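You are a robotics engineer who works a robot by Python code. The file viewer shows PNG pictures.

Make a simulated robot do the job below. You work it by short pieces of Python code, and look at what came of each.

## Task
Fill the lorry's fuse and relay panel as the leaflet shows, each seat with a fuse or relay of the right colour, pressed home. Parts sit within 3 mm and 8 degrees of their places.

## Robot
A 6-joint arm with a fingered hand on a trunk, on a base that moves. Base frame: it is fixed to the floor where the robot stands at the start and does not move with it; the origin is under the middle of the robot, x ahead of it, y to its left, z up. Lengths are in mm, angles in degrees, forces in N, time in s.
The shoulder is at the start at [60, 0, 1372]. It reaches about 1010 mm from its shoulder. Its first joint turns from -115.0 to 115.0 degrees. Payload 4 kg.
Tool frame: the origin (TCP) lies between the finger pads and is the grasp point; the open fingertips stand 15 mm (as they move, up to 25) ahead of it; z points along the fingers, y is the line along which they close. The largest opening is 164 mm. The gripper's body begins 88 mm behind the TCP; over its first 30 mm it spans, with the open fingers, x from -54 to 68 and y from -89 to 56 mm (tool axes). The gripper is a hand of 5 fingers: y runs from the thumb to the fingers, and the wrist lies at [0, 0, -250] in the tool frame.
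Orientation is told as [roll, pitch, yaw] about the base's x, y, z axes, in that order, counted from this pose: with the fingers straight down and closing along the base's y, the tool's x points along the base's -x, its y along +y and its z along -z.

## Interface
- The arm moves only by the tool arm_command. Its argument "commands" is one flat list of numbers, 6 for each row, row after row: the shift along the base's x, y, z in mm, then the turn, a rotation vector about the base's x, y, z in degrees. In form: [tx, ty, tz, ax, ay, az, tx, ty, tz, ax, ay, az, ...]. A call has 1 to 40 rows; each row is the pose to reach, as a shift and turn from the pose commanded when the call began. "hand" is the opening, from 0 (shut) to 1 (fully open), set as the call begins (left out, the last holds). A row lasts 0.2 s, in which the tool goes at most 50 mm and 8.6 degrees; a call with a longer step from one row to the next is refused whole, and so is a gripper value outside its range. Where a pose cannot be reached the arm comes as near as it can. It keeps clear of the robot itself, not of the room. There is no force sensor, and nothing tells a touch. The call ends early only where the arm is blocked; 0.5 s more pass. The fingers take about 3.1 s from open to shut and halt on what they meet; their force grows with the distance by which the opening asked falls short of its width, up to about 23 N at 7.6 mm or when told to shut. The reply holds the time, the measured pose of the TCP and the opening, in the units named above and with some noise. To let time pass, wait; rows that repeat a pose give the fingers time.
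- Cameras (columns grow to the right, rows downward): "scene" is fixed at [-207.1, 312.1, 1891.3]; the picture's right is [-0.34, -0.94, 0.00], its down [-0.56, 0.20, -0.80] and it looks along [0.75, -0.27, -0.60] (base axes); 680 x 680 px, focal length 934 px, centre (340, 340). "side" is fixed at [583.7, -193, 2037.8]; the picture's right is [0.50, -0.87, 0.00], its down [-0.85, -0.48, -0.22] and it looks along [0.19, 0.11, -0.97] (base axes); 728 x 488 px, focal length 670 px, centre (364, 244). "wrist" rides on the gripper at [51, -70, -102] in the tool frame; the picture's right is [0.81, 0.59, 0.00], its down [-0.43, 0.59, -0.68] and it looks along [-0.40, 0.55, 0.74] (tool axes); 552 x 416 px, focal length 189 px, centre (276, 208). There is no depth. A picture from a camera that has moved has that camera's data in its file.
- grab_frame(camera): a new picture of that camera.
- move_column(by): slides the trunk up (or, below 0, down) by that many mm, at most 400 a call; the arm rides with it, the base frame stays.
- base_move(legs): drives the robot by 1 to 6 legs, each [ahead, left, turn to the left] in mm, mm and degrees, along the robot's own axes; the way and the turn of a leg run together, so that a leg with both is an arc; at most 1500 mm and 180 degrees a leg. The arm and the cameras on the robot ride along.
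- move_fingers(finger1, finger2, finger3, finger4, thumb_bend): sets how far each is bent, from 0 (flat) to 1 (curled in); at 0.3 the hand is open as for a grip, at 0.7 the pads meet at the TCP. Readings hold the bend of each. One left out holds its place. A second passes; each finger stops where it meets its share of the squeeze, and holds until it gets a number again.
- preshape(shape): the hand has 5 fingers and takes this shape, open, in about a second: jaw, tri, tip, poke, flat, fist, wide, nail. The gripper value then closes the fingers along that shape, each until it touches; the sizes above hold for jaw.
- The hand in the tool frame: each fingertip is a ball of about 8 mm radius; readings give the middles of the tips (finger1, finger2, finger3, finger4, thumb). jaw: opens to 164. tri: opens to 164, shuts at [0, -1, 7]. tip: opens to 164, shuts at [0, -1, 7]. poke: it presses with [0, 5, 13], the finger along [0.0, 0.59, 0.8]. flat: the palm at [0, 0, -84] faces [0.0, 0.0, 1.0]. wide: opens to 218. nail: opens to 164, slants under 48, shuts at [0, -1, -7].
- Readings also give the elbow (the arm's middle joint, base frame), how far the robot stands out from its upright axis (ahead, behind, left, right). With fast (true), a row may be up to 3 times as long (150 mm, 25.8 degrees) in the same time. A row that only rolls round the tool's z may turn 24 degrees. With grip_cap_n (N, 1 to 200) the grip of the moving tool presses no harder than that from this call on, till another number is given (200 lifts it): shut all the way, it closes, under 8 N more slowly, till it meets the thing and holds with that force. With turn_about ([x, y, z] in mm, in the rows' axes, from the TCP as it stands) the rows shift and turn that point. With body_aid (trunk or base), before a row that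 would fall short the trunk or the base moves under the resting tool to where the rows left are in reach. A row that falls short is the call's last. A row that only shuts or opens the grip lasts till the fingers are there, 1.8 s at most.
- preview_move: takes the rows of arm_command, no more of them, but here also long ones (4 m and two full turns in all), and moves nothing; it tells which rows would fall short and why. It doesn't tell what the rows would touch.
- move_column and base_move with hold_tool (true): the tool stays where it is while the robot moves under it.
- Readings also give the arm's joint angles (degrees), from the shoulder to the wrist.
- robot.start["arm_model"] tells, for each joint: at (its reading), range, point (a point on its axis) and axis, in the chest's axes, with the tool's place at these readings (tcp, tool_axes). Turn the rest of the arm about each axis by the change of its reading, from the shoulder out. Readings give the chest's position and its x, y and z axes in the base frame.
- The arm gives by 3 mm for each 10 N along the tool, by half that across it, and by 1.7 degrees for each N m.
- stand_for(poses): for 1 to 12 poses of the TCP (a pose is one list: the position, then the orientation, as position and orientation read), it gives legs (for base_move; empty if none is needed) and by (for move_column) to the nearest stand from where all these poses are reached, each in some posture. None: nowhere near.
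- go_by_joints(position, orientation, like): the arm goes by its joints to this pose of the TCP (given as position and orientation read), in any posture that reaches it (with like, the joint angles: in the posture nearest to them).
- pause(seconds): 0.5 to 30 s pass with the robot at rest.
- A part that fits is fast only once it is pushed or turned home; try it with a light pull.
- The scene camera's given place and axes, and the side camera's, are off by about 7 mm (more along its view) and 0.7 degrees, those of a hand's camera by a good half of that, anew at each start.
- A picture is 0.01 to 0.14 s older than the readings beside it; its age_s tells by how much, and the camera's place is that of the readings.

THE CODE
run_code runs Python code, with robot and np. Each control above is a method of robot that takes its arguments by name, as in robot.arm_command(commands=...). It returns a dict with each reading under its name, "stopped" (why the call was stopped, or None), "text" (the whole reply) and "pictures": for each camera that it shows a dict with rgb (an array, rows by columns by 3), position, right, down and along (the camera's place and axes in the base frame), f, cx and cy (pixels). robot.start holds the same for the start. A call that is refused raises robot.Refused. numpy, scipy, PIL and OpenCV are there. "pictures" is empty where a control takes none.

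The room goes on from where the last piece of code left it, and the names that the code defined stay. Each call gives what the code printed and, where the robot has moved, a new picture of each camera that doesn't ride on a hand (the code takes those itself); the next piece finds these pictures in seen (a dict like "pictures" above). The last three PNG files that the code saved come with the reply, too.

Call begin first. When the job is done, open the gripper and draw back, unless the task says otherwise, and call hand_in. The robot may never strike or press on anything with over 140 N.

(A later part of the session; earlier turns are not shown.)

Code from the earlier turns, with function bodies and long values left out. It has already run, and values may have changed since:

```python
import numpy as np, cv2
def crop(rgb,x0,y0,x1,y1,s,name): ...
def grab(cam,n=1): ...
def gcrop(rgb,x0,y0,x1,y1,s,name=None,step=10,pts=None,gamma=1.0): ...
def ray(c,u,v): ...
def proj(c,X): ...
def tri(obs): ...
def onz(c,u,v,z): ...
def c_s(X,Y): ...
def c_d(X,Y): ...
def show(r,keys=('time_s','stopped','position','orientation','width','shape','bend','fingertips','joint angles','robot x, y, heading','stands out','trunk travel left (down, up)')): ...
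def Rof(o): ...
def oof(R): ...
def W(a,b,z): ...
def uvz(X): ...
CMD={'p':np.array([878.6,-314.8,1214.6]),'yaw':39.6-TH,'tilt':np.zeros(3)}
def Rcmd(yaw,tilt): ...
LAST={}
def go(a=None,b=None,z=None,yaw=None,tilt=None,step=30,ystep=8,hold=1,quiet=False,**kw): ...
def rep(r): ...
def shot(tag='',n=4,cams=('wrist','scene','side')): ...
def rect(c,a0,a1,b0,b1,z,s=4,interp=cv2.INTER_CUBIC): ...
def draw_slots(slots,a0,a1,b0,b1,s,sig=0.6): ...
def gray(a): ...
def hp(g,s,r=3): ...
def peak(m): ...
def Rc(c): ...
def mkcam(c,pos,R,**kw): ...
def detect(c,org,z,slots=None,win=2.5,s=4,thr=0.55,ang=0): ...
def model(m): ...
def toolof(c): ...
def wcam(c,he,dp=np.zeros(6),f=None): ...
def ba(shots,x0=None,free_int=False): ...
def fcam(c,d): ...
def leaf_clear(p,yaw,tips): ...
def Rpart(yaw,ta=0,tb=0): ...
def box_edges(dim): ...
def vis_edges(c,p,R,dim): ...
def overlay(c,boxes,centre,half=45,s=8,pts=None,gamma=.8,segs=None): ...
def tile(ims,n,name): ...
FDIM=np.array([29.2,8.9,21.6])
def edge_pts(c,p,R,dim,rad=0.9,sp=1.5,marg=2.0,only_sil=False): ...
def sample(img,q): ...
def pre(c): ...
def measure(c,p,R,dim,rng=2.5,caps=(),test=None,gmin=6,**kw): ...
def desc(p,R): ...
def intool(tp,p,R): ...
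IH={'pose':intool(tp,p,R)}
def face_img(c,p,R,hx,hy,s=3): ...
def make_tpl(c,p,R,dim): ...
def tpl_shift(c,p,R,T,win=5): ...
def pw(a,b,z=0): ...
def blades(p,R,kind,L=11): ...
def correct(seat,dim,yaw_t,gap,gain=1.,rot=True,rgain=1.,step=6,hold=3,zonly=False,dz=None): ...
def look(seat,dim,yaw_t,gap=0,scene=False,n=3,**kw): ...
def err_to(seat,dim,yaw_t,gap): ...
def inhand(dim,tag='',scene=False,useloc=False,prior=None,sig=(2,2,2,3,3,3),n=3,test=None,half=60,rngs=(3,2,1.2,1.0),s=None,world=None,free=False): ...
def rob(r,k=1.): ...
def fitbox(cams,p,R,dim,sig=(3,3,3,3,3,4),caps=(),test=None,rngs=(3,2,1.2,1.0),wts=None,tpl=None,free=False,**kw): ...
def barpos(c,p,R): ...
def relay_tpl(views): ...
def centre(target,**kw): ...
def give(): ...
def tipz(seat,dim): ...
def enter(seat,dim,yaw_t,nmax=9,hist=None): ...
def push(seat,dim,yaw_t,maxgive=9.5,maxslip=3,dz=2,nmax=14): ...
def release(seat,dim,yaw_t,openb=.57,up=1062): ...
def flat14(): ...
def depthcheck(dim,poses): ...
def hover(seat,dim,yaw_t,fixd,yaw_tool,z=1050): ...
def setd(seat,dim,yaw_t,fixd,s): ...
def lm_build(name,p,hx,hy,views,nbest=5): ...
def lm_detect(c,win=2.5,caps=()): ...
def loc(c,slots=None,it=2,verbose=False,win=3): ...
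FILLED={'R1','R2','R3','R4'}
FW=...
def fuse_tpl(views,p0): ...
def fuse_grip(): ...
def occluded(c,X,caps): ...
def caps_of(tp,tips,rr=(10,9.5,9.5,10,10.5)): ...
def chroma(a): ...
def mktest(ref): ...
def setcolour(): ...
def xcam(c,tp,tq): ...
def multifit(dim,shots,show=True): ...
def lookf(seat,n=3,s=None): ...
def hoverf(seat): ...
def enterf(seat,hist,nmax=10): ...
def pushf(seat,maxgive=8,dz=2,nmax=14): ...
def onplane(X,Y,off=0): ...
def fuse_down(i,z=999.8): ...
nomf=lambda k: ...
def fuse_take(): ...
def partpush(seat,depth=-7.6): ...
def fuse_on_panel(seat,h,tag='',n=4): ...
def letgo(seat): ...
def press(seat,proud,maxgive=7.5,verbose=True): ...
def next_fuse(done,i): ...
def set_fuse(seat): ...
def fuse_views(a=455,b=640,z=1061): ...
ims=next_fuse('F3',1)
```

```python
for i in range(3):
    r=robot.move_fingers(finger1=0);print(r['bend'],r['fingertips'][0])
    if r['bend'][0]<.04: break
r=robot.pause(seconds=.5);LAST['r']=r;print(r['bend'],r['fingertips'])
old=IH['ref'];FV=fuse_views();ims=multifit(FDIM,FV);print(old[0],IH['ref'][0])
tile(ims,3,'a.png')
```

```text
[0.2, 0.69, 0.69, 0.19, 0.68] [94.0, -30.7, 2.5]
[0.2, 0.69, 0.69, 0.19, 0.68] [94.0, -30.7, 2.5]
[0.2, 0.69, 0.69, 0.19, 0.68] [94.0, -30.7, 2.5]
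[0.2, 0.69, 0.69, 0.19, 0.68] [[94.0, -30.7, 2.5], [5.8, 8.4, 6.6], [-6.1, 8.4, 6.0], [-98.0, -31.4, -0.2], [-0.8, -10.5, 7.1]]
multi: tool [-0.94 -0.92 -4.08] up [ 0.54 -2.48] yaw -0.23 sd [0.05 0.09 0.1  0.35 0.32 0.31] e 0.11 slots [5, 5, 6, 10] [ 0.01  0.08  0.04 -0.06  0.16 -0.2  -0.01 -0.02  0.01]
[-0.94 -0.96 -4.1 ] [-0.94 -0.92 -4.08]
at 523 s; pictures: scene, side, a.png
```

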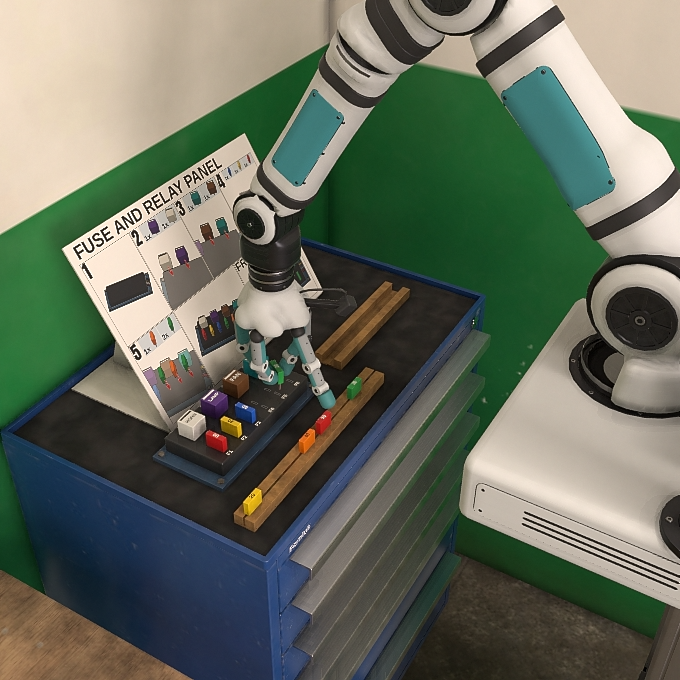

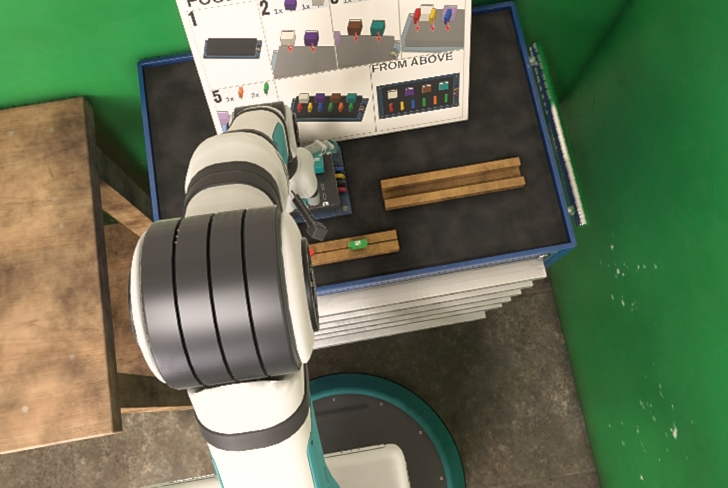

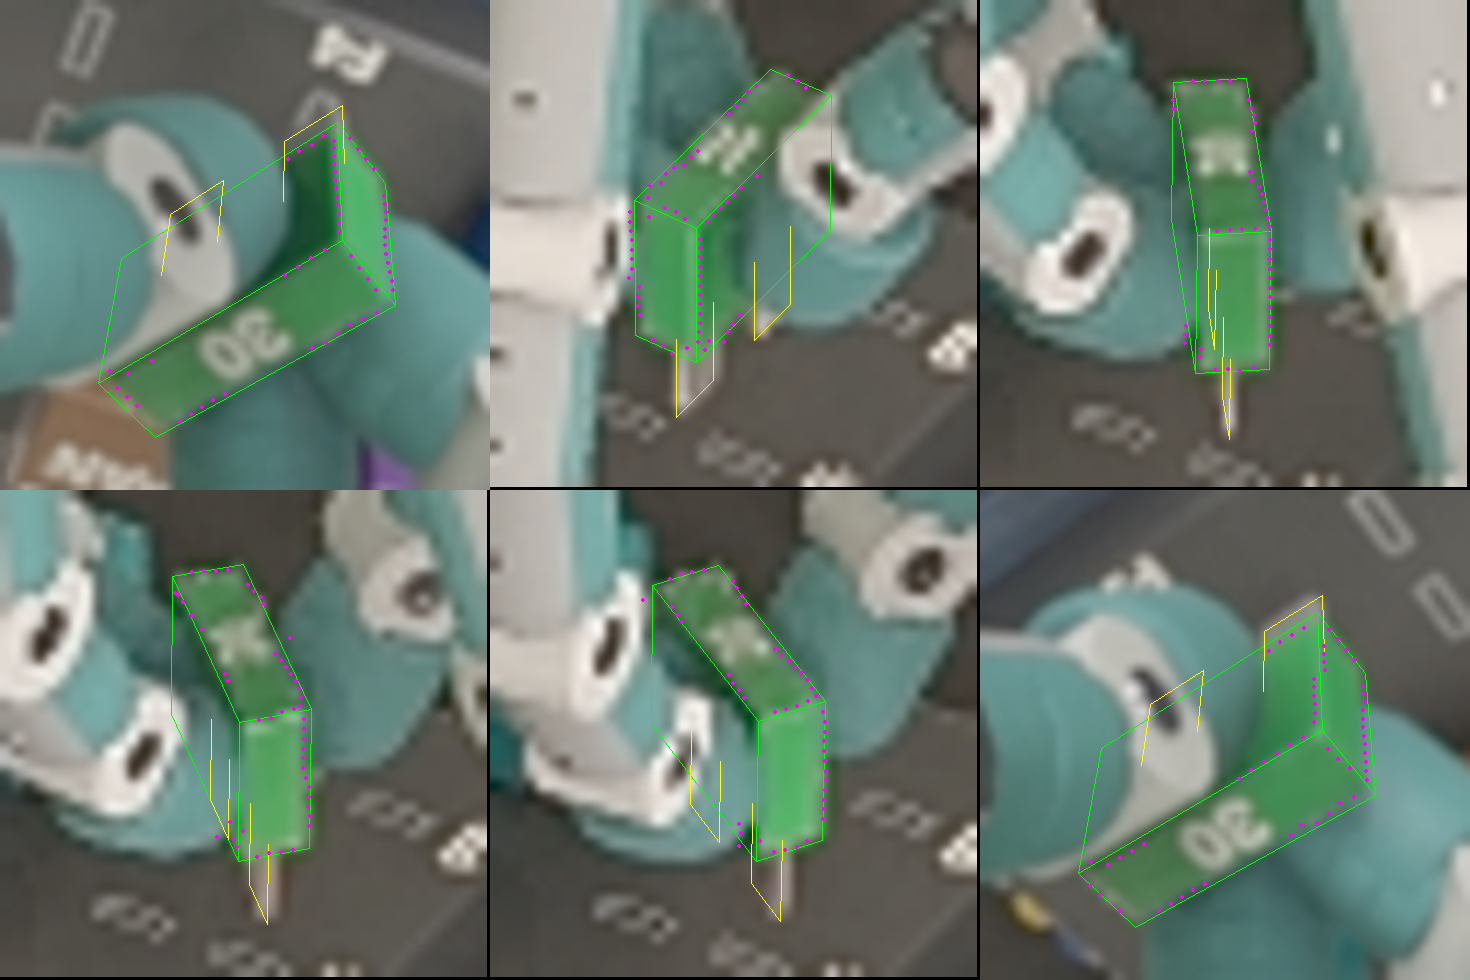

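```python
def set_fuse(seat,depth=-7.6):
    hist,i1=hoverf(seat)
    ok,i2=enterf(seat,hist)
    if not ok: return i1+i2
    i2=partpush(seat,depth)
    if tipz(seat,FDIM)>-5.5: return i1+i2
    i3=letgo(seat)
    if not 2<IH['top']<8.5: return i2+i3
    return i2+press(seat,IH['top'])[2:]
ims=set_fuse('F4',-6.0)
tile(ims,2,'a.png')
```

```text
cmd [ 441.49  661.68 1038.9 ] | tip-seat [ 1.61  0.48 14.57] rot [-0.28 -0.18 -0.04] | give 0.6 | seen: top [-0.09  0.11 -0.2 ] tip [-0.59 -0.02 -0.2 ] rot [-0.21  0.85  0.21] n 12
cmd [ 440.28  661.18 1032.44] | tip-seat [0.51 0.73 8.26] rot [ 0.14  0.13 -0.02] | give 0.7 | seen: top [-0.08  0.1  -0.18] tip [-0.55 -0.06 -0.17] rot [-0.27  0.8   0.26] n 12
cmd [ 439.97  660.74 1028.18] | tip-seat [-0.66 -1.11  4.19] rot [ 0.15  0.14 -0.02] | give 0.9 | seen: top [-0.08  0.09 -0.16] tip [-0.52 -0.13 -0.16] rot [-0.36  0.74  0.34] n 11
[0.06 0.05 0.1 ] {'F5a': [0.01, -0.04], 'F5b': [0.01, -0.05], 'F6a': [-0.02, -0.03], 'F6b': [-0.05, -0.06], 'L1': [0.01, -0.02], 'L3': [-0.02, 0.06], 'L4': [-0.03, 0.07], 'L5': [0.06, 0.03], 'L6': [0.0, 0.04], 'T2': [-0.01, -0.09], 'T4': [0.15, 0.07]}
cmd [ 440.2   661.15 1026.88] | tip-seat [-0.16 -0.17  2.25] rot [ 0.06  0.12 -0.03] | give 0.3 | seen: top [-0.07  0.09 -0.17] tip [-0.47 -0.11 -0.16] rot [-0.33  0.67  0.31] n 12
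cmd [ 440.25  661.21 1025.58] | tip-seat [ 0.07 -0.11  0.84] rot [ 0.03  0.13 -0.05] | give 0.2 | seen: top [-0.05  0.07 -0.13] tip [-0.4  -0.1  -0.13] rot [-0.29  0.59  0.3 ] n 11
cmd [ 440.23  661.24 1024.58] | tip-seat [-0.49  0.25 -0.09] rot [ 0.11  0.11 -0.03] | give 0.2 | seen: top [-0.04  0.07 -0.13] tip [-0.42 -0.13 -0.12] rot [-0.33  0.63  0.34] n 11
cmd [ 440.23  661.24 1023.58] | tip-seat [-0.8   0.45 -0.94] rot [ 0.08  0.07 -0.06] | give 0.4 | seen: top [-0.03  0.05 -0.09] tip [-0.36 -0.15 -0.09] rot [-0.34  0.55  0.29] n 11
cmd [ 440.23  661.24 1022.58] | tip-seat [-0.07  0.32 -1.68] rot [ 0.09  0.19 -0.02] | give 0.6 | seen: top [-0.11  0.12 -0.24] tip [-0.69 -0.19 -0.23] rot [-0.51  0.98  0.32] n 10
cmd [ 440.23  661.24 1021.58] | tip-seat [-0.32  0.39 -2.65] rot [ 0.14  0.11 -0.05] | give 0.7 | seen: top [-0.08  0.06  0.03] tip [-0.55 -0.39  0.04] rot [-0.75  0.79  0.6 ] n 9
entered
cmd [ 440.23  661.24 1019.98] | tip-seat [-0.08 -0.18 -3.94] rot [ 0.1   0.09 -0.05] | give 1.0 | seen: top [ 0.11 -0.05  0.2 ] tip [0.68 0.14 0.21] rot [ 0.33 -0.96  0.1 ] n 9
cmd [ 440.23  661.24 1018.38] | tip-seat [-0.27  0.11 -5.89] rot [ 0.11  0.12 -0.07] | give 0.6 | seen: top [-0.    0.    0.13] tip [-0.24 -0.12  0.13] rot [-0.21  0.4   0.4 ] n 10
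cmd [ 440.23  661.24 1017.38] | tip-seat [-0.3   0.04 -5.91] rot [ 0.12  0.11 -0.07] | give 1.6 | seen: top [-0.07  0.03  0.03] tip [-0.27 -0.06  0.04] rot [-0.14  0.34  0.51] n 10
cmd [ 440.23  661.24 1016.38] | tip-seat [-0.45  0.12 -6.86] rot [ 0.11  0.08 -0.06] | give 1.7 | seen: top [ 0.1  -0.1   0.48] tip [-0.4   0.06  0.49] rot [0.28 0.83 0.08] n 10
cmd [ 440.23  661.24 1017.54] | tip-seat [-0.51  0.13 -6.74] rot [ 0.07  0.07 -0.07] | give 0.6 | seen: top [-0.18  0.07 -0.03] tip [-0.34 -0.3  -0.02] rot [-0.61  0.27  0.59] n 10
[0.17, 0.67, 0.68, 0.19, 0.63] [[99.5, -31.9, 1.4], [8.1, 10.9, 6.2], [-6.4, 11.3, 5.5], [-98.0, -31.4, -0.2], [-0.1, -20.8, 6.5]]
free cmd [ 440.23  661.24 1044.04] tcp-cmd [ 2.36 -0.5  -0.04] | proud by 5.95 top [ 442.47  662.6  1022.45] yaw 91.09 lean(u,v) 0.09 -0.37 pts [70, 58] n 10
[0.17, 0.68, 0.68, 0.19, 0.67] [[99.4, -32.0, -0.4], [6.5, 9.2, 7.2], [-6.8, 9.1, 7.2], [-98.0, -31.4, -0.2], [0.3, -13.8, 7.4]]
cmd [ 451.38  662.75 1040.65] pads over seated top [1.76 0.32 8.27] give -0.7 n 10
cmd [ 450.15  662.53 1040.65] pads over seated top [0.18 0.4  8.38] give -0.5 n 10
cmd [ 450.15  662.53 1038.65] pads over seated top [-0.1   0.53  6.67] give -0.2 n 10
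cmd [ 450.15  662.53 1036.65] pads over seated top [1.12 0.39 5.54] give 0.9 n 10
cmd [ 450.15  662.53 1034.65] pads over seated top [-0.1  -0.12  5.37] give 2.6 n 10
cmd [ 450.15  662.53 1032.65] pads over seated top [0.3  0.73 4.44] give 3.6 n 10
cmd [ 450.15  662.53 1030.65] pads over seated top [-0.28  0.7   4.  ] give 4.9 n 10
cmd [ 450.15  662.53 1028.65] pads over seated top [-0.08  0.63  2.99] give 5.3 n 10
cmd [ 450.15  662.53 1026.65] pads over seated top [0.19 1.24 0.9 ] give 5.2 n 10
cmd [ 450.15  662.53 1024.65] pads over seated top [ 0.14  0.01 -0.04] give 6.0 n 10
cmd [ 450.15  662.53 1022.65] pads over seated top [ 2.   -0.33 -0.41] give 7.2 n 10
cmd [ 450.15  662.53 1020.65] pads over seated top [ 2.1   0.9  -0.01] give 9.5 n 10
pressed cmd [ 450.15  662.53 1047.7 ] tcp-cmd [-0.64 -0.25  0.56] | proud by -0.04 top [ 442.1   662.69 1016.46] yaw 90.85 lean(u,v) 0.21 0.27 pts [59, 89] n 10
at 554 s; pictures: scene, side, a.png
```

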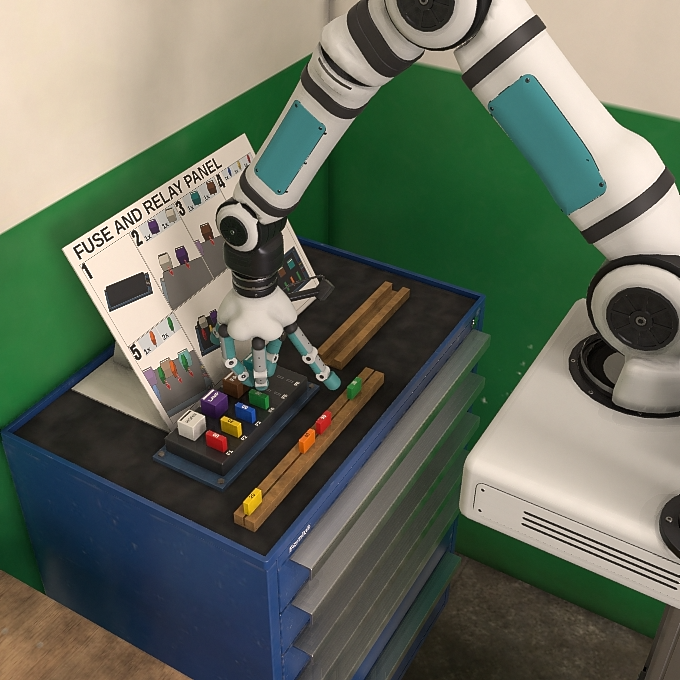

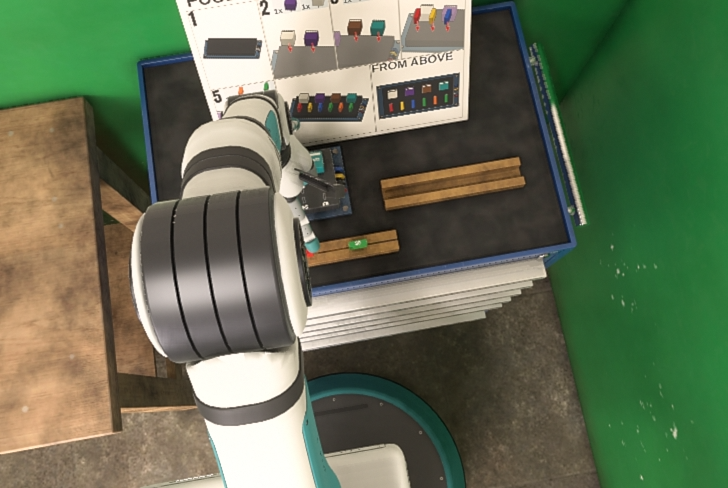

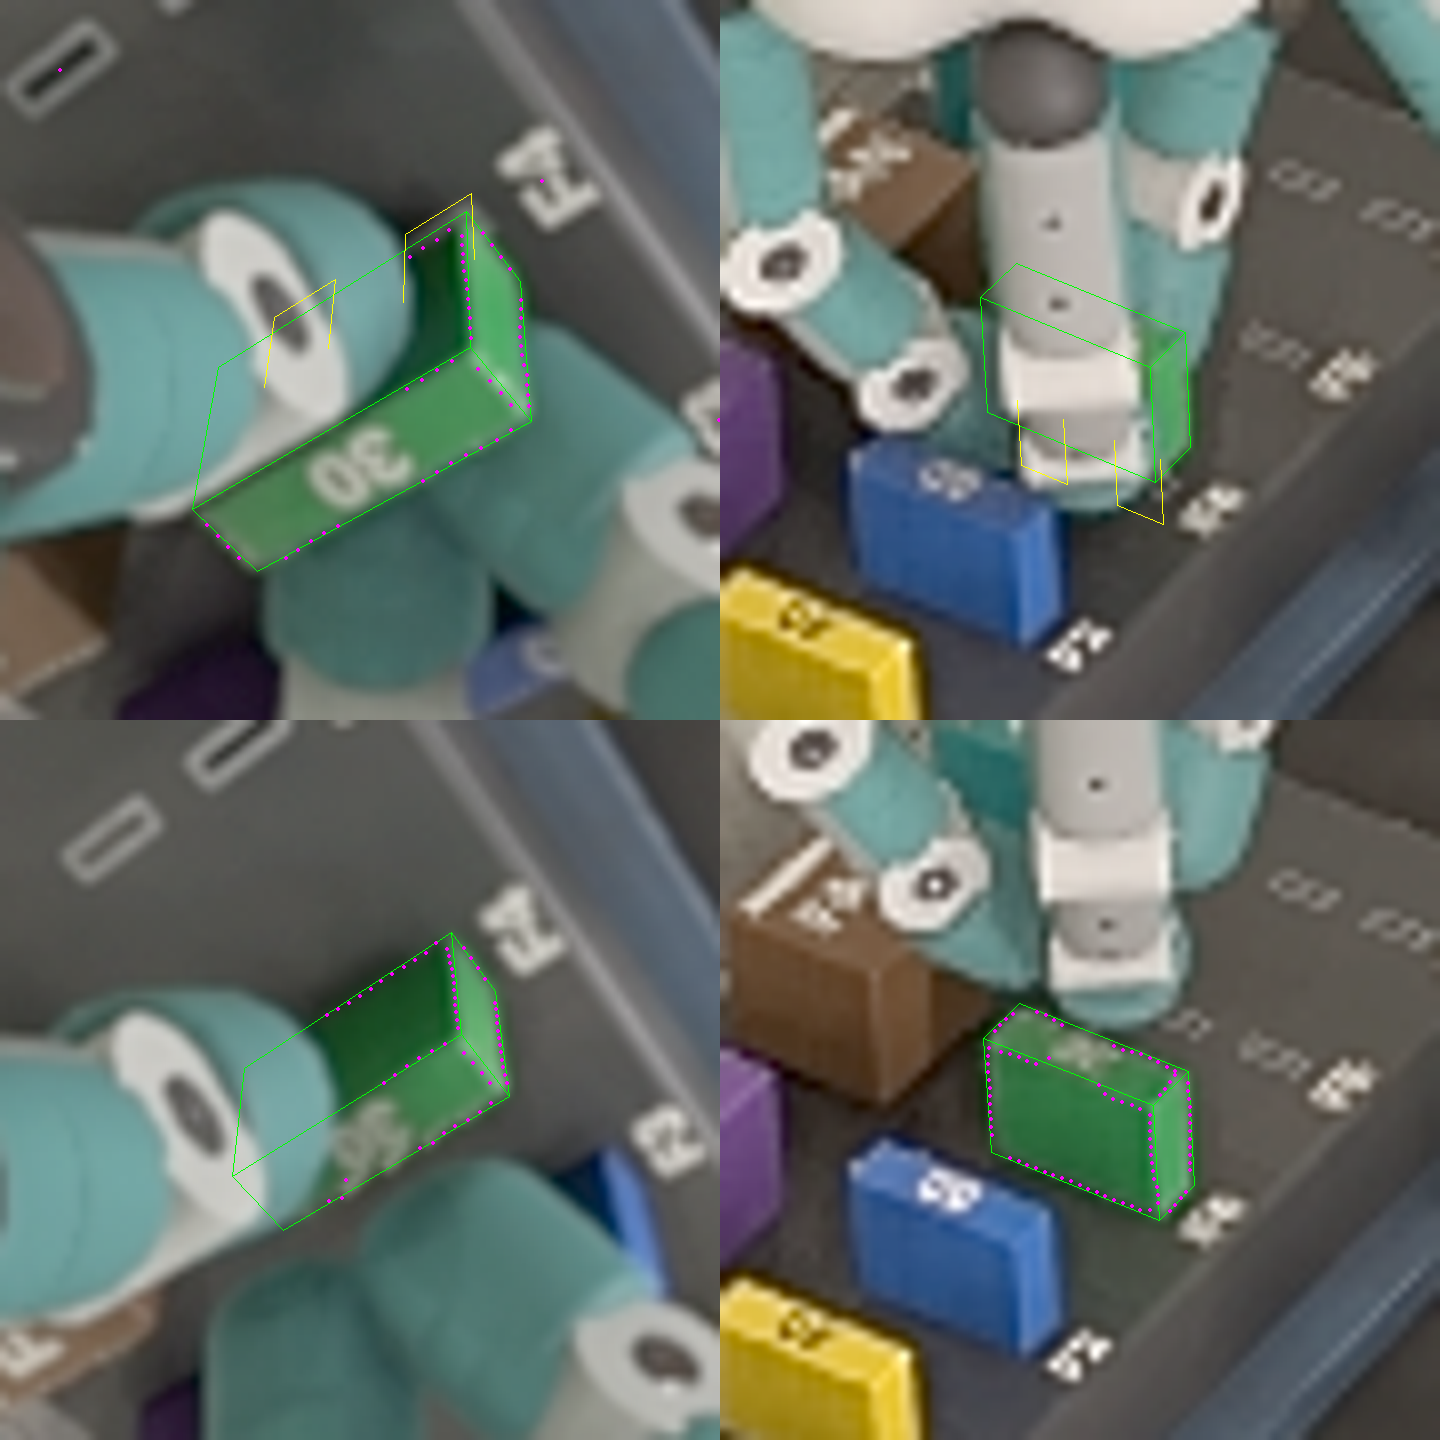

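```python
def fuse_views(a=470,b=648,z=1061):
    out=[]
    for yw in (-90,-50,-40,-30):
        go(a,b,z,yw,step=20,hold=4,quiet=True);out.append(shot('fv',6,cams=('wrist','scene')))
    return out
ims=next_fuse('F4',3)
tile(ims,3,'a.png')
```

```text
hover top [ 419.2   566.34 1000.9 ] yaw 0.41 lean(u,v) -0.01 0.02 | tool [ 0.95  0.66 29.31] up [-0.02  0.07] | sd [0.09 0.07 0.1 ] e 0.13 slots 3 dist 154.88 [0.08 0.  ]
down top [ 419.    566.11 1000.89] yaw 0.40 lean(u,v) -0.01 0.02 | tool [ 0.41 -0.12 -1.42] up [-0.03  0.03] | sd [0.07 0.08 0.1 ] e 0.10 slots 3 dist 129.93 [0.12 0.  ]
[[113.2, -37.3, -11.1], [13.6, 16.9, 5.7], [-11.6, 16.7, 5.8], [-110.7, -35.8, -10.0], [-0.2, -21.5, 6.1]]
colour [159.  82.  32.]
off centre 0.4292112391708496
t566 cmd [419.1  566.15 999.3 ] yaw -89.4 err [-0.8   0.92  0.3 ] [ 0.  -0.1 -0.2] w 8.0 chest z 1370.8
[0.25, 0.69, 0.69, 0.21, 0.67] [[91.5, -30.1, 4.4], [5.8, 7.7, 6.3], [-6.1, 8.0, 6.2], [-95.1, -30.9, 3.1], [0.2, -10.2, 5.0]]
shut top [ 418.5   565.19 1001.95] yaw 1.77 lean(u,v) 0.71 -0.80 | tool [ 0.87 -1.2  -2.45] up [-0.75 -0.76] | sd [0.23 0.33 0.46] e 0.15 slots 2 dist 128.40 []
t568 cmd [ 419.1   566.15 1045.  ] yaw -89.4 err [-0.46  0.38  0.3 ] [-0.1 -0.1 -0.2] w 8.0 chest z 1370.8
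[0.27, 0.69, 0.69, 0.21, 0.67] [[89.0, -29.0, 4.9], [5.8, 7.7, 6.3], [-6.1, 8.0, 6.2], [-95.1, -30.9, 3.1], [0.2, -10.2, 5.0]]
lifted top [ 416.46  563.55 1047.44] yaw 1.99 lean(u,v) 1.07 -0.70 | tool [ 1.32 -1.83 -3.39] up [-1.03 -0.73] | sd [0.21 0.3  0.42] e 0.15 slots 1 dist 127.19 []
[0.01, 0.69, 0.69, 0.21, 0.67] [[111.4, -36.2, -9.4], [5.8, 7.7, 6.3], [-6.1, 8.0, 6.2], [-95.1, -30.9, 3.1], [0.2, -10.2, 5.0]]
multi: tool [ 0.82 -1.15 -2.43] up [-0.65  0.16] yaw 0.14 sd [0.05 0.08 0.09 0.31 0.29 0.28] e 0.09 slots [7, 9, 9, 9] [ 0.22  0.1  -0.1  -0.08 -0.09  0.13  0.19  0.2  -0.06]
at 578 s; pictures: scene, side, a.png
```

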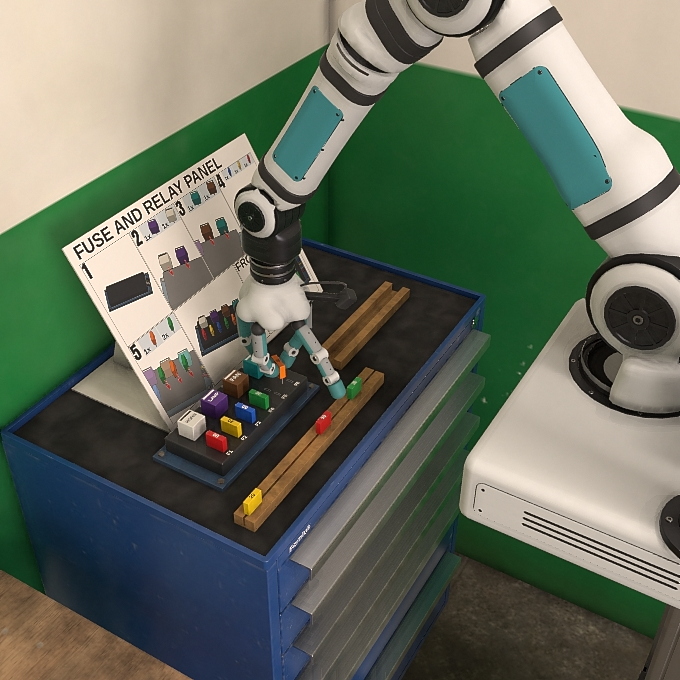

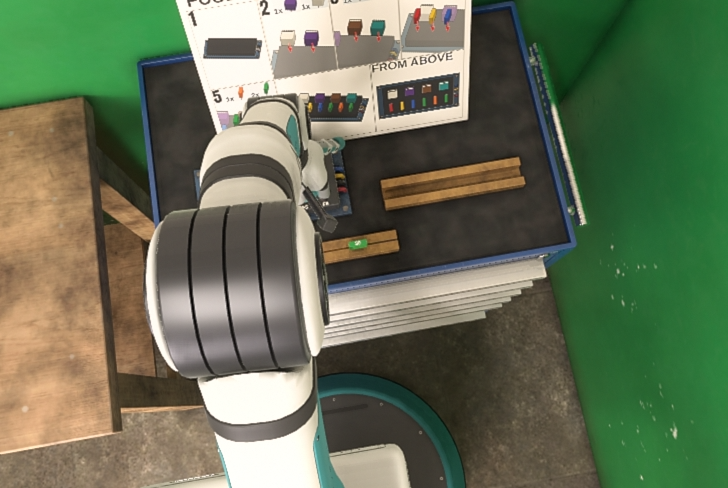

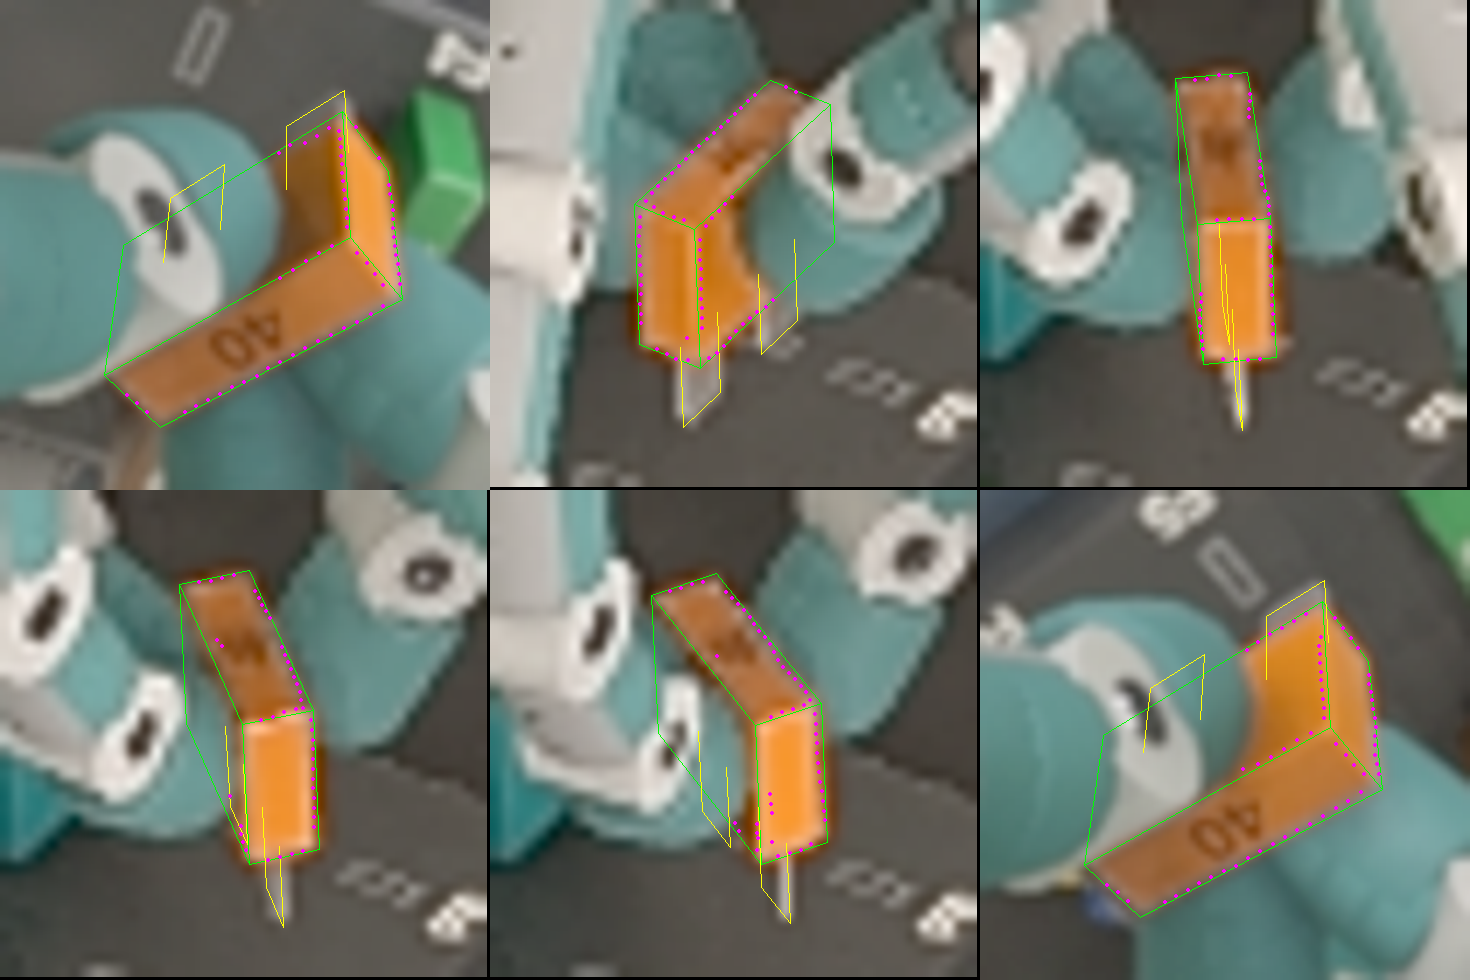

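```python
ims=set_fuse('F5',-6.5)
tile(ims,2,'a.png')
```

```text
cmd [ 475.06  663.84 1040.58] | tip-seat [ 0.76  0.55 14.66] rot [-0.1  -0.05 -0.27] | give 0.7 | seen: top [ 0.04 -0.04  0.11] tip [ 0.06 -0.31  0.11] rot [-0.46 -0.04  0.2 ] n 10
cmd [ 474.47  663.35 1034.05] | tip-seat [ 1.07 -0.98  8.52] rot [-0.18 -0.09  0.2 ] | give 1.0 | seen: top [ 0.1  -0.06  0.18] tip [ 0.13 -0.23  0.18] rot [-0.27 -0.06  0.11] n 9
cmd [ 473.83  663.94 1029.54] | tip-seat [-0.08 -1.34  3.47] rot [-0.12 -0.04  0.21] | give 0.5 | seen: top [ 0.12 -0.08  0.21] tip [ 0.14 -0.2   0.21] rot [-0.2  -0.02  0.  ] n 7
[0.07 0.09 0.17] {'F6a': [-0.05, -0.02], 'L2': [0.08, -0.04], 'L3': [-0.06, 0.03], 'L4': [0.01, 0.02], 'L5': [0.04, 0.01], 'L6': [-0.02, 0.01], 'T3': [0.04, -0.07]}
cmd [ 473.66  664.8  1028.24] | tip-seat [0.12 0.34 1.65] rot [-0.27 -0.08  0.24] | give -0.0 | seen: top [ 0.13 -0.1   0.23] tip [ 0.2  -0.24  0.23] rot [-0.24 -0.1   0.06] n 7
cmd [ 473.62  664.69 1027.24] | tip-seat [0.1  0.33 1.68] rot [-0.27 -0.08  0.24] | give 1.0 | seen: top [ 0.12 -0.08  0.22] tip [ 0.18 -0.24  0.22] rot [-0.26 -0.11  0.06] n 7
cmd [ 473.59  664.61 1026.24] | tip-seat [-0.17  0.7  -0.4 ] rot [-0.26 -0.01  0.26] | give -0.1 | seen: top [ 0.07 -0.05  0.14] tip [ 0.1  -0.24  0.14] rot [-0.33 -0.04  0.1 ] n 7
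cmd [ 473.59  664.61 1025.24] | tip-seat [-0.18  0.74 -1.64] rot [-0.21 -0.11  0.23] | give -0.3 | seen: top [ 0.15 -0.14  0.43] tip [ 0.66 -0.36  0.43] rot [-0.38 -0.86  0.  ] n 7
cmd [ 473.59  664.61 1024.24] | tip-seat [ 0.07  0.26 -1.96] rot [-0.17 -0.11  0.2 ] | give 0.4 | seen: top [ 0.24 -0.17  0.5 ] tip [ 0.46 -0.1   0.5 ] rot [ 0.12 -0.38 -0.14] n 7
cmd [ 473.59  664.61 1023.24] | tip-seat [ 0.07  0.15 -1.96] rot [-0.17 -0.11  0.22] | give 1.4 | seen: top [ 0.19 -0.14  0.42] tip [ 0.48 -0.01  0.42] rot [ 0.22 -0.49 -0.16] n 7
cmd [ 473.59  664.61 1022.24] | tip-seat [ 0.36  0.58 -2.97] rot [-0.25 -0.02  0.2 ] | give 1.4 | seen: top [0.18 0.02 0.43] tip [-0.16 -0.65  0.44] rot [-1.13  0.56 -0.18] n 7
entered
cmd [ 473.59  664.61 1020.64] | tip-seat [ 0.1   0.7  -4.21] rot [-0.17 -0.05  0.2 ] | give 1.7 | seen: top [0.15 0.03 0.56] tip [-0.14 -0.72  0.57] rot [-1.27  0.49 -0.46] n 7
cmd [ 473.59  664.61 1019.04] | tip-seat [-0.    0.64 -5.79] rot [-0.26 -0.1   0.24] | give 1.7 | seen: top [0.16 0.01 0.55] tip [ 0.53 -0.76  0.57] rot [-1.29 -0.62 -0.37] n 7
cmd [ 473.59  664.61 1018.04] | tip-seat [ 0.31  0.79 -6.17] rot [-0.29 -0.05  0.21] | give 2.4 | seen: top [0.17 0.04 0.57] tip [-0.2  -0.99  0.6 ] rot [-1.74  0.62 -0.29] n 7
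cmd [ 473.59  664.61 1017.04] | tip-seat [ 0.05  0.81 -7.03] rot [-0.23 -0.08  0.2 ] | give 2.5 | seen: top [0.16 0.03 0.73] tip [-0.33 -0.97  0.75] rot [-1.69  0.82 -0.31] n 7
cmd [ 473.59  664.61 1019.05] | tip-seat [ 0.06  0.73 -6.72] rot [-0.3  -0.05  0.2 ] | give 0.8 | seen: top [0.04 0.12 0.25] tip [-0.67 -0.78  0.28] rot [-1.52  1.2  -0.17] n 7
[0.01, 0.67, 0.67, 0.21, 0.63] [[110.9, -35.4, -11.0], [9.2, 12.4, 7.3], [-9.5, 12.8, 7.1], [-95.1, -30.9, 3.1], [0.2, -21.5, 6.9]]
free cmd [ 473.59  664.61 1045.55] tcp-cmd [ 0.55 -0.73  0.28] | proud by 5.79 top [ 476.4   663.77 1022.29] yaw 90.56 lean(u,v) 0.17 0.88 pts [72, 63] n 9
[0.01, 0.68, 0.68, 0.21, 0.67] [[110.9, -35.4, -11.0], [7.2, 8.3, 6.3], [-7.0, 7.5, 7.0], [-95.1, -30.9, 3.1], [0.4, -14.1, 6.9]]
cmd [ 484.13  663.09 1039.94] pads over seated top [ 0.74 -0.45  8.99] give 0.2 n 8
cmd [ 484.13  663.09 1037.94] pads over seated top [ 0.82 -0.68  6.78] give 0.0 n 8
cmd [ 484.13  663.09 1035.94] pads over seated top [0.99 0.19 5.33] give 1.2 n 8
cmd [ 484.13  663.09 1033.94] pads over seated top [0.31 0.98 5.07] give 3.0 n 8
cmd [ 484.13  663.09 1031.94] pads over seated top [0.76 0.7  4.99] give 4.8 n 8
cmd [ 484.13  663.09 1029.94] pads over seated top [1.15 0.52 4.62] give 5.3 n 8
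cmd [ 484.13  663.09 1027.94] pads over seated top [1.42 0.36 0.32] give 4.0 n 8
cmd [ 484.13  663.09 1025.94] pads over seated top [ 0.62  0.88 -0.73] give 5.2 n 8
cmd [ 484.13  663.09 1023.94] pads over seated top [-0.04  1.06 -0.99] give 7.0 n 8
cmd [ 484.13  663.09 1021.94] pads over seated top [1.14 1.09 0.09] give 8.5 n 8
pressed cmd [ 484.13  663.09 1047.15] tcp-cmd [ 0.84 -0.15  0.91] | proud by 0.00 top [ 476.41  663.1  1016.5 ] yaw 90.67 lean(u,v) 0.97 0.58 pts [70, 99] n 8
at 608 s; pictures: scene, side, a.png
```

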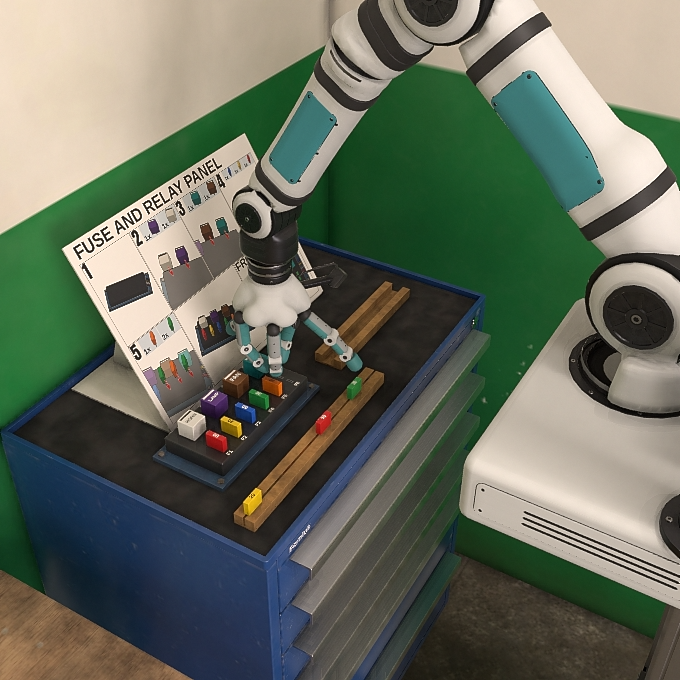

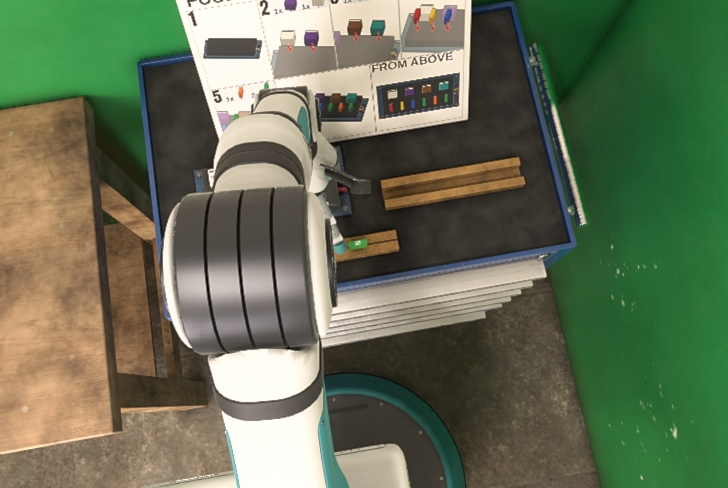

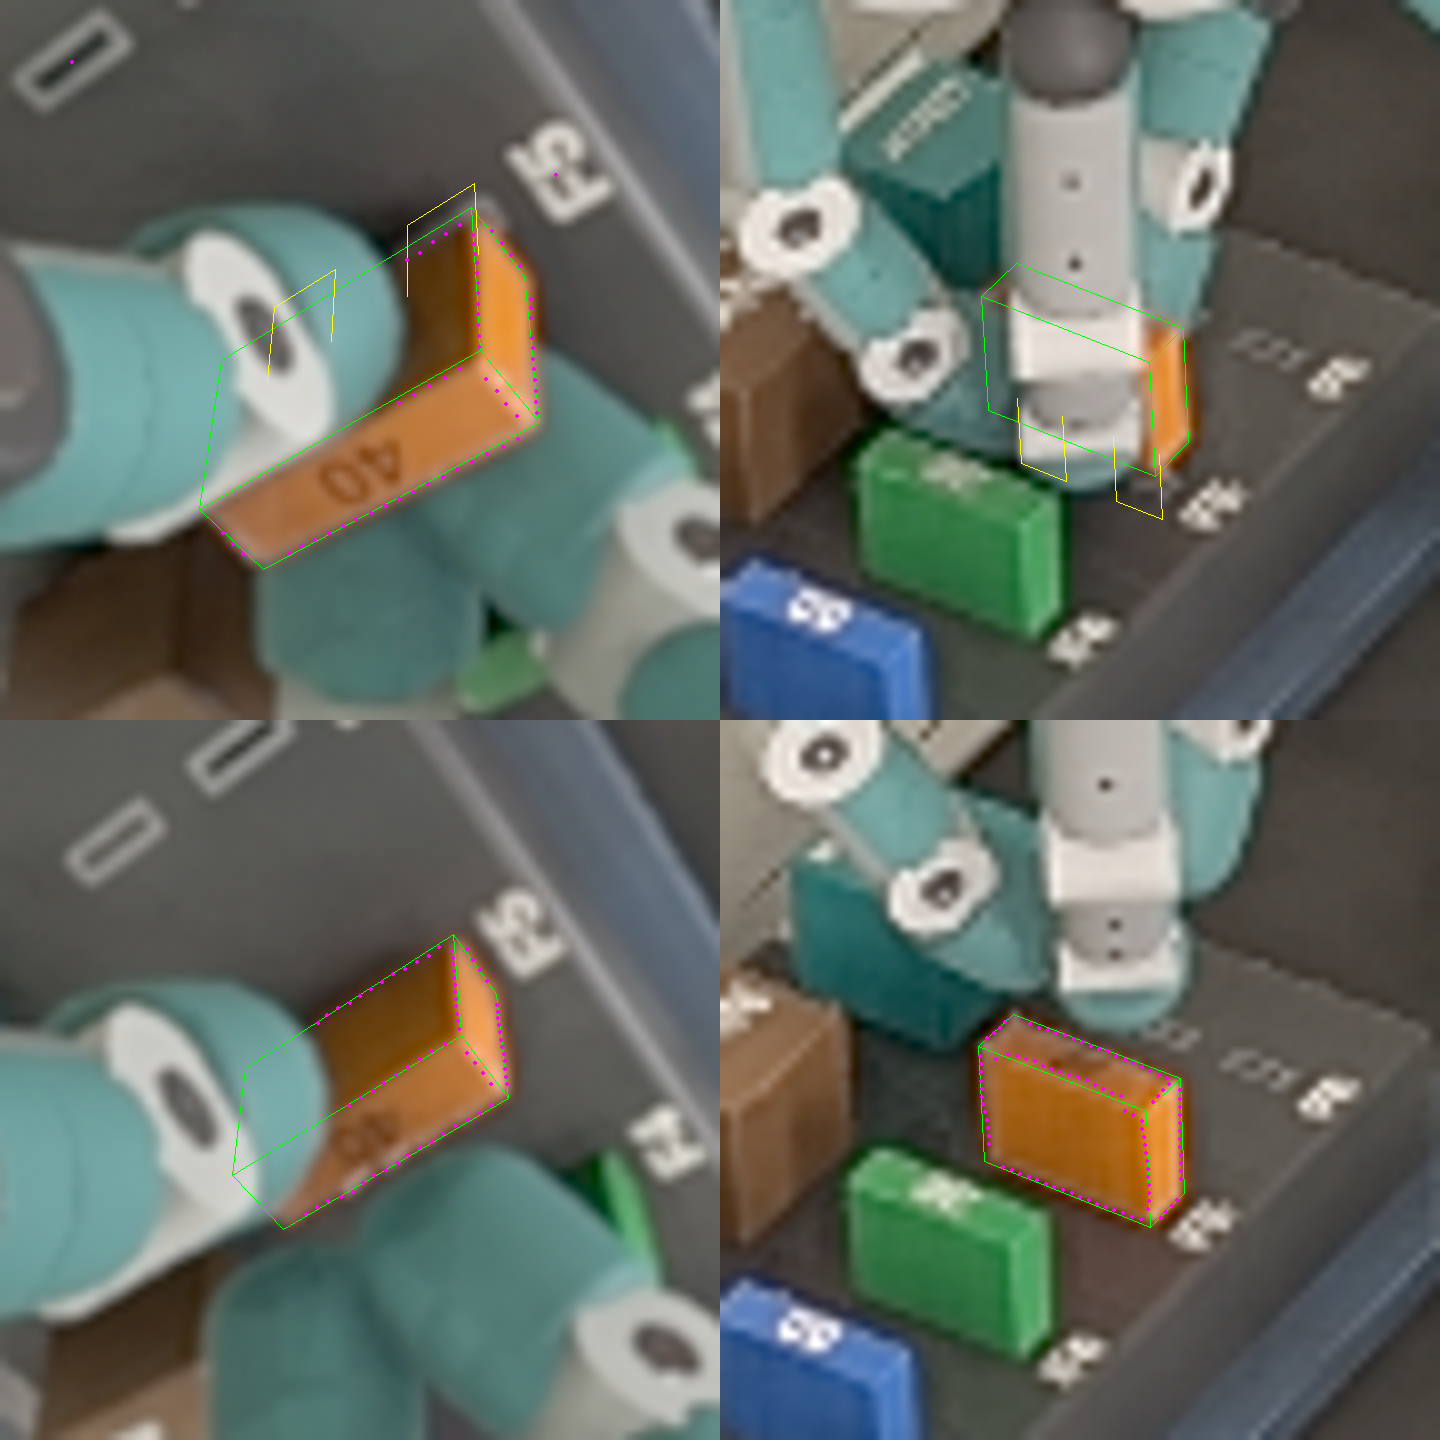

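```python
ims=next_fuse('F5',6)
tile(ims,3,'a.png')
```

```text
hover top [ 551.52  567.5  1000.9 ] yaw 0.48 lean(u,v) 0.00 0.01 | tool [ 0.21  0.33 30.65] up [0.2  0.11] | sd [0.11 0.08 0.1 ] e 0.11 slots 5 dist 156.10 [0.17 0.  ]
down top [ 550.93  567.12 1000.89] yaw 1.01 lean(u,v) -0.00 0.00 | tool [ 0.45  0.03 -0.57] up [0.25 0.09] | sd [0.08 0.08 0.1 ] e 0.16 slots 2 dist 130.64 [0.07 0.  ]
[[113.2, -37.4, -10.8], [12.8, 17.8, 5.8], [-11.6, 17.3, 5.6], [-113.2, -36.8, -12.1], [0.3, -21.8, 7.2]]
colour [ 45. 102.  51.]
off centre 0.45578659186310805
t619 cmd [551.  567.5 999.3] yaw -89.4 err [-0.82  0.21  0.4 ] [0.1 0.2 0.2] w 7.1 chest z 1372.5
[0.25, 0.69, 0.69, 0.25, 0.68] [[92.6, -29.4, 4.1], [6.2, 8.6, 6.0], [-6.6, 8.8, 6.4], [-91.9, -30.5, 4.2], [0.2, -9.7, 5.3]]
shut top [ 551.29  568.11 1000.88] yaw 2.24 lean(u,v) 0.92 0.02 | tool [-0.15  0.29 -0.95] up [-0.67  0.09] | sd [0.23 0.35 0.49] e 0.12 slots 2 dist 130.72 []
t621 cmd [ 551.   567.5 1045. ] yaw -89.4 err [-0.61 -1.26  1.1 ] [0.1 0.2 0.2] w 7.1 chest z 1372.5
[0.27, 0.69, 0.69, 0.27, 0.68] [[89.6, -29.3, 5.1], [6.2, 8.6, 6.0], [-6.6, 8.8, 6.4], [-88.9, -29.4, 4.5], [0.2, -9.7, 5.3]]
lifted top [ 550.56  566.23 1048.03] yaw 3.60 lean(u,v) 0.94 -0.37 | tool [ 0.31 -0.38 -1.86] up [-0.68 -0.23] | sd [0.24 0.34 0.49] e 0.13 slots 5 dist 129.50 []
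[0.09, 0.69, 0.69, 0.2, 0.68] [[109.6, -35.6, -9.2], [6.2, 8.6, 6.0], [-6.6, 8.8, 6.4], [-97.2, -31.0, -0.1], [0.2, -9.7, 5.3]]
multi: tool [ 0.11 -0.18 -1.57] up [ 0.49 -0.26] yaw -0.05 sd [0.06 0.09 0.1  0.37 0.39 0.33] e 0.11 slots [6, 8, 9, 8] [ 0.13 -0.1  -0.09  0.03  0.1  -0.12  0.11  0.12 -0.04]
at 632 s; pictures: scene, side, a.png
```

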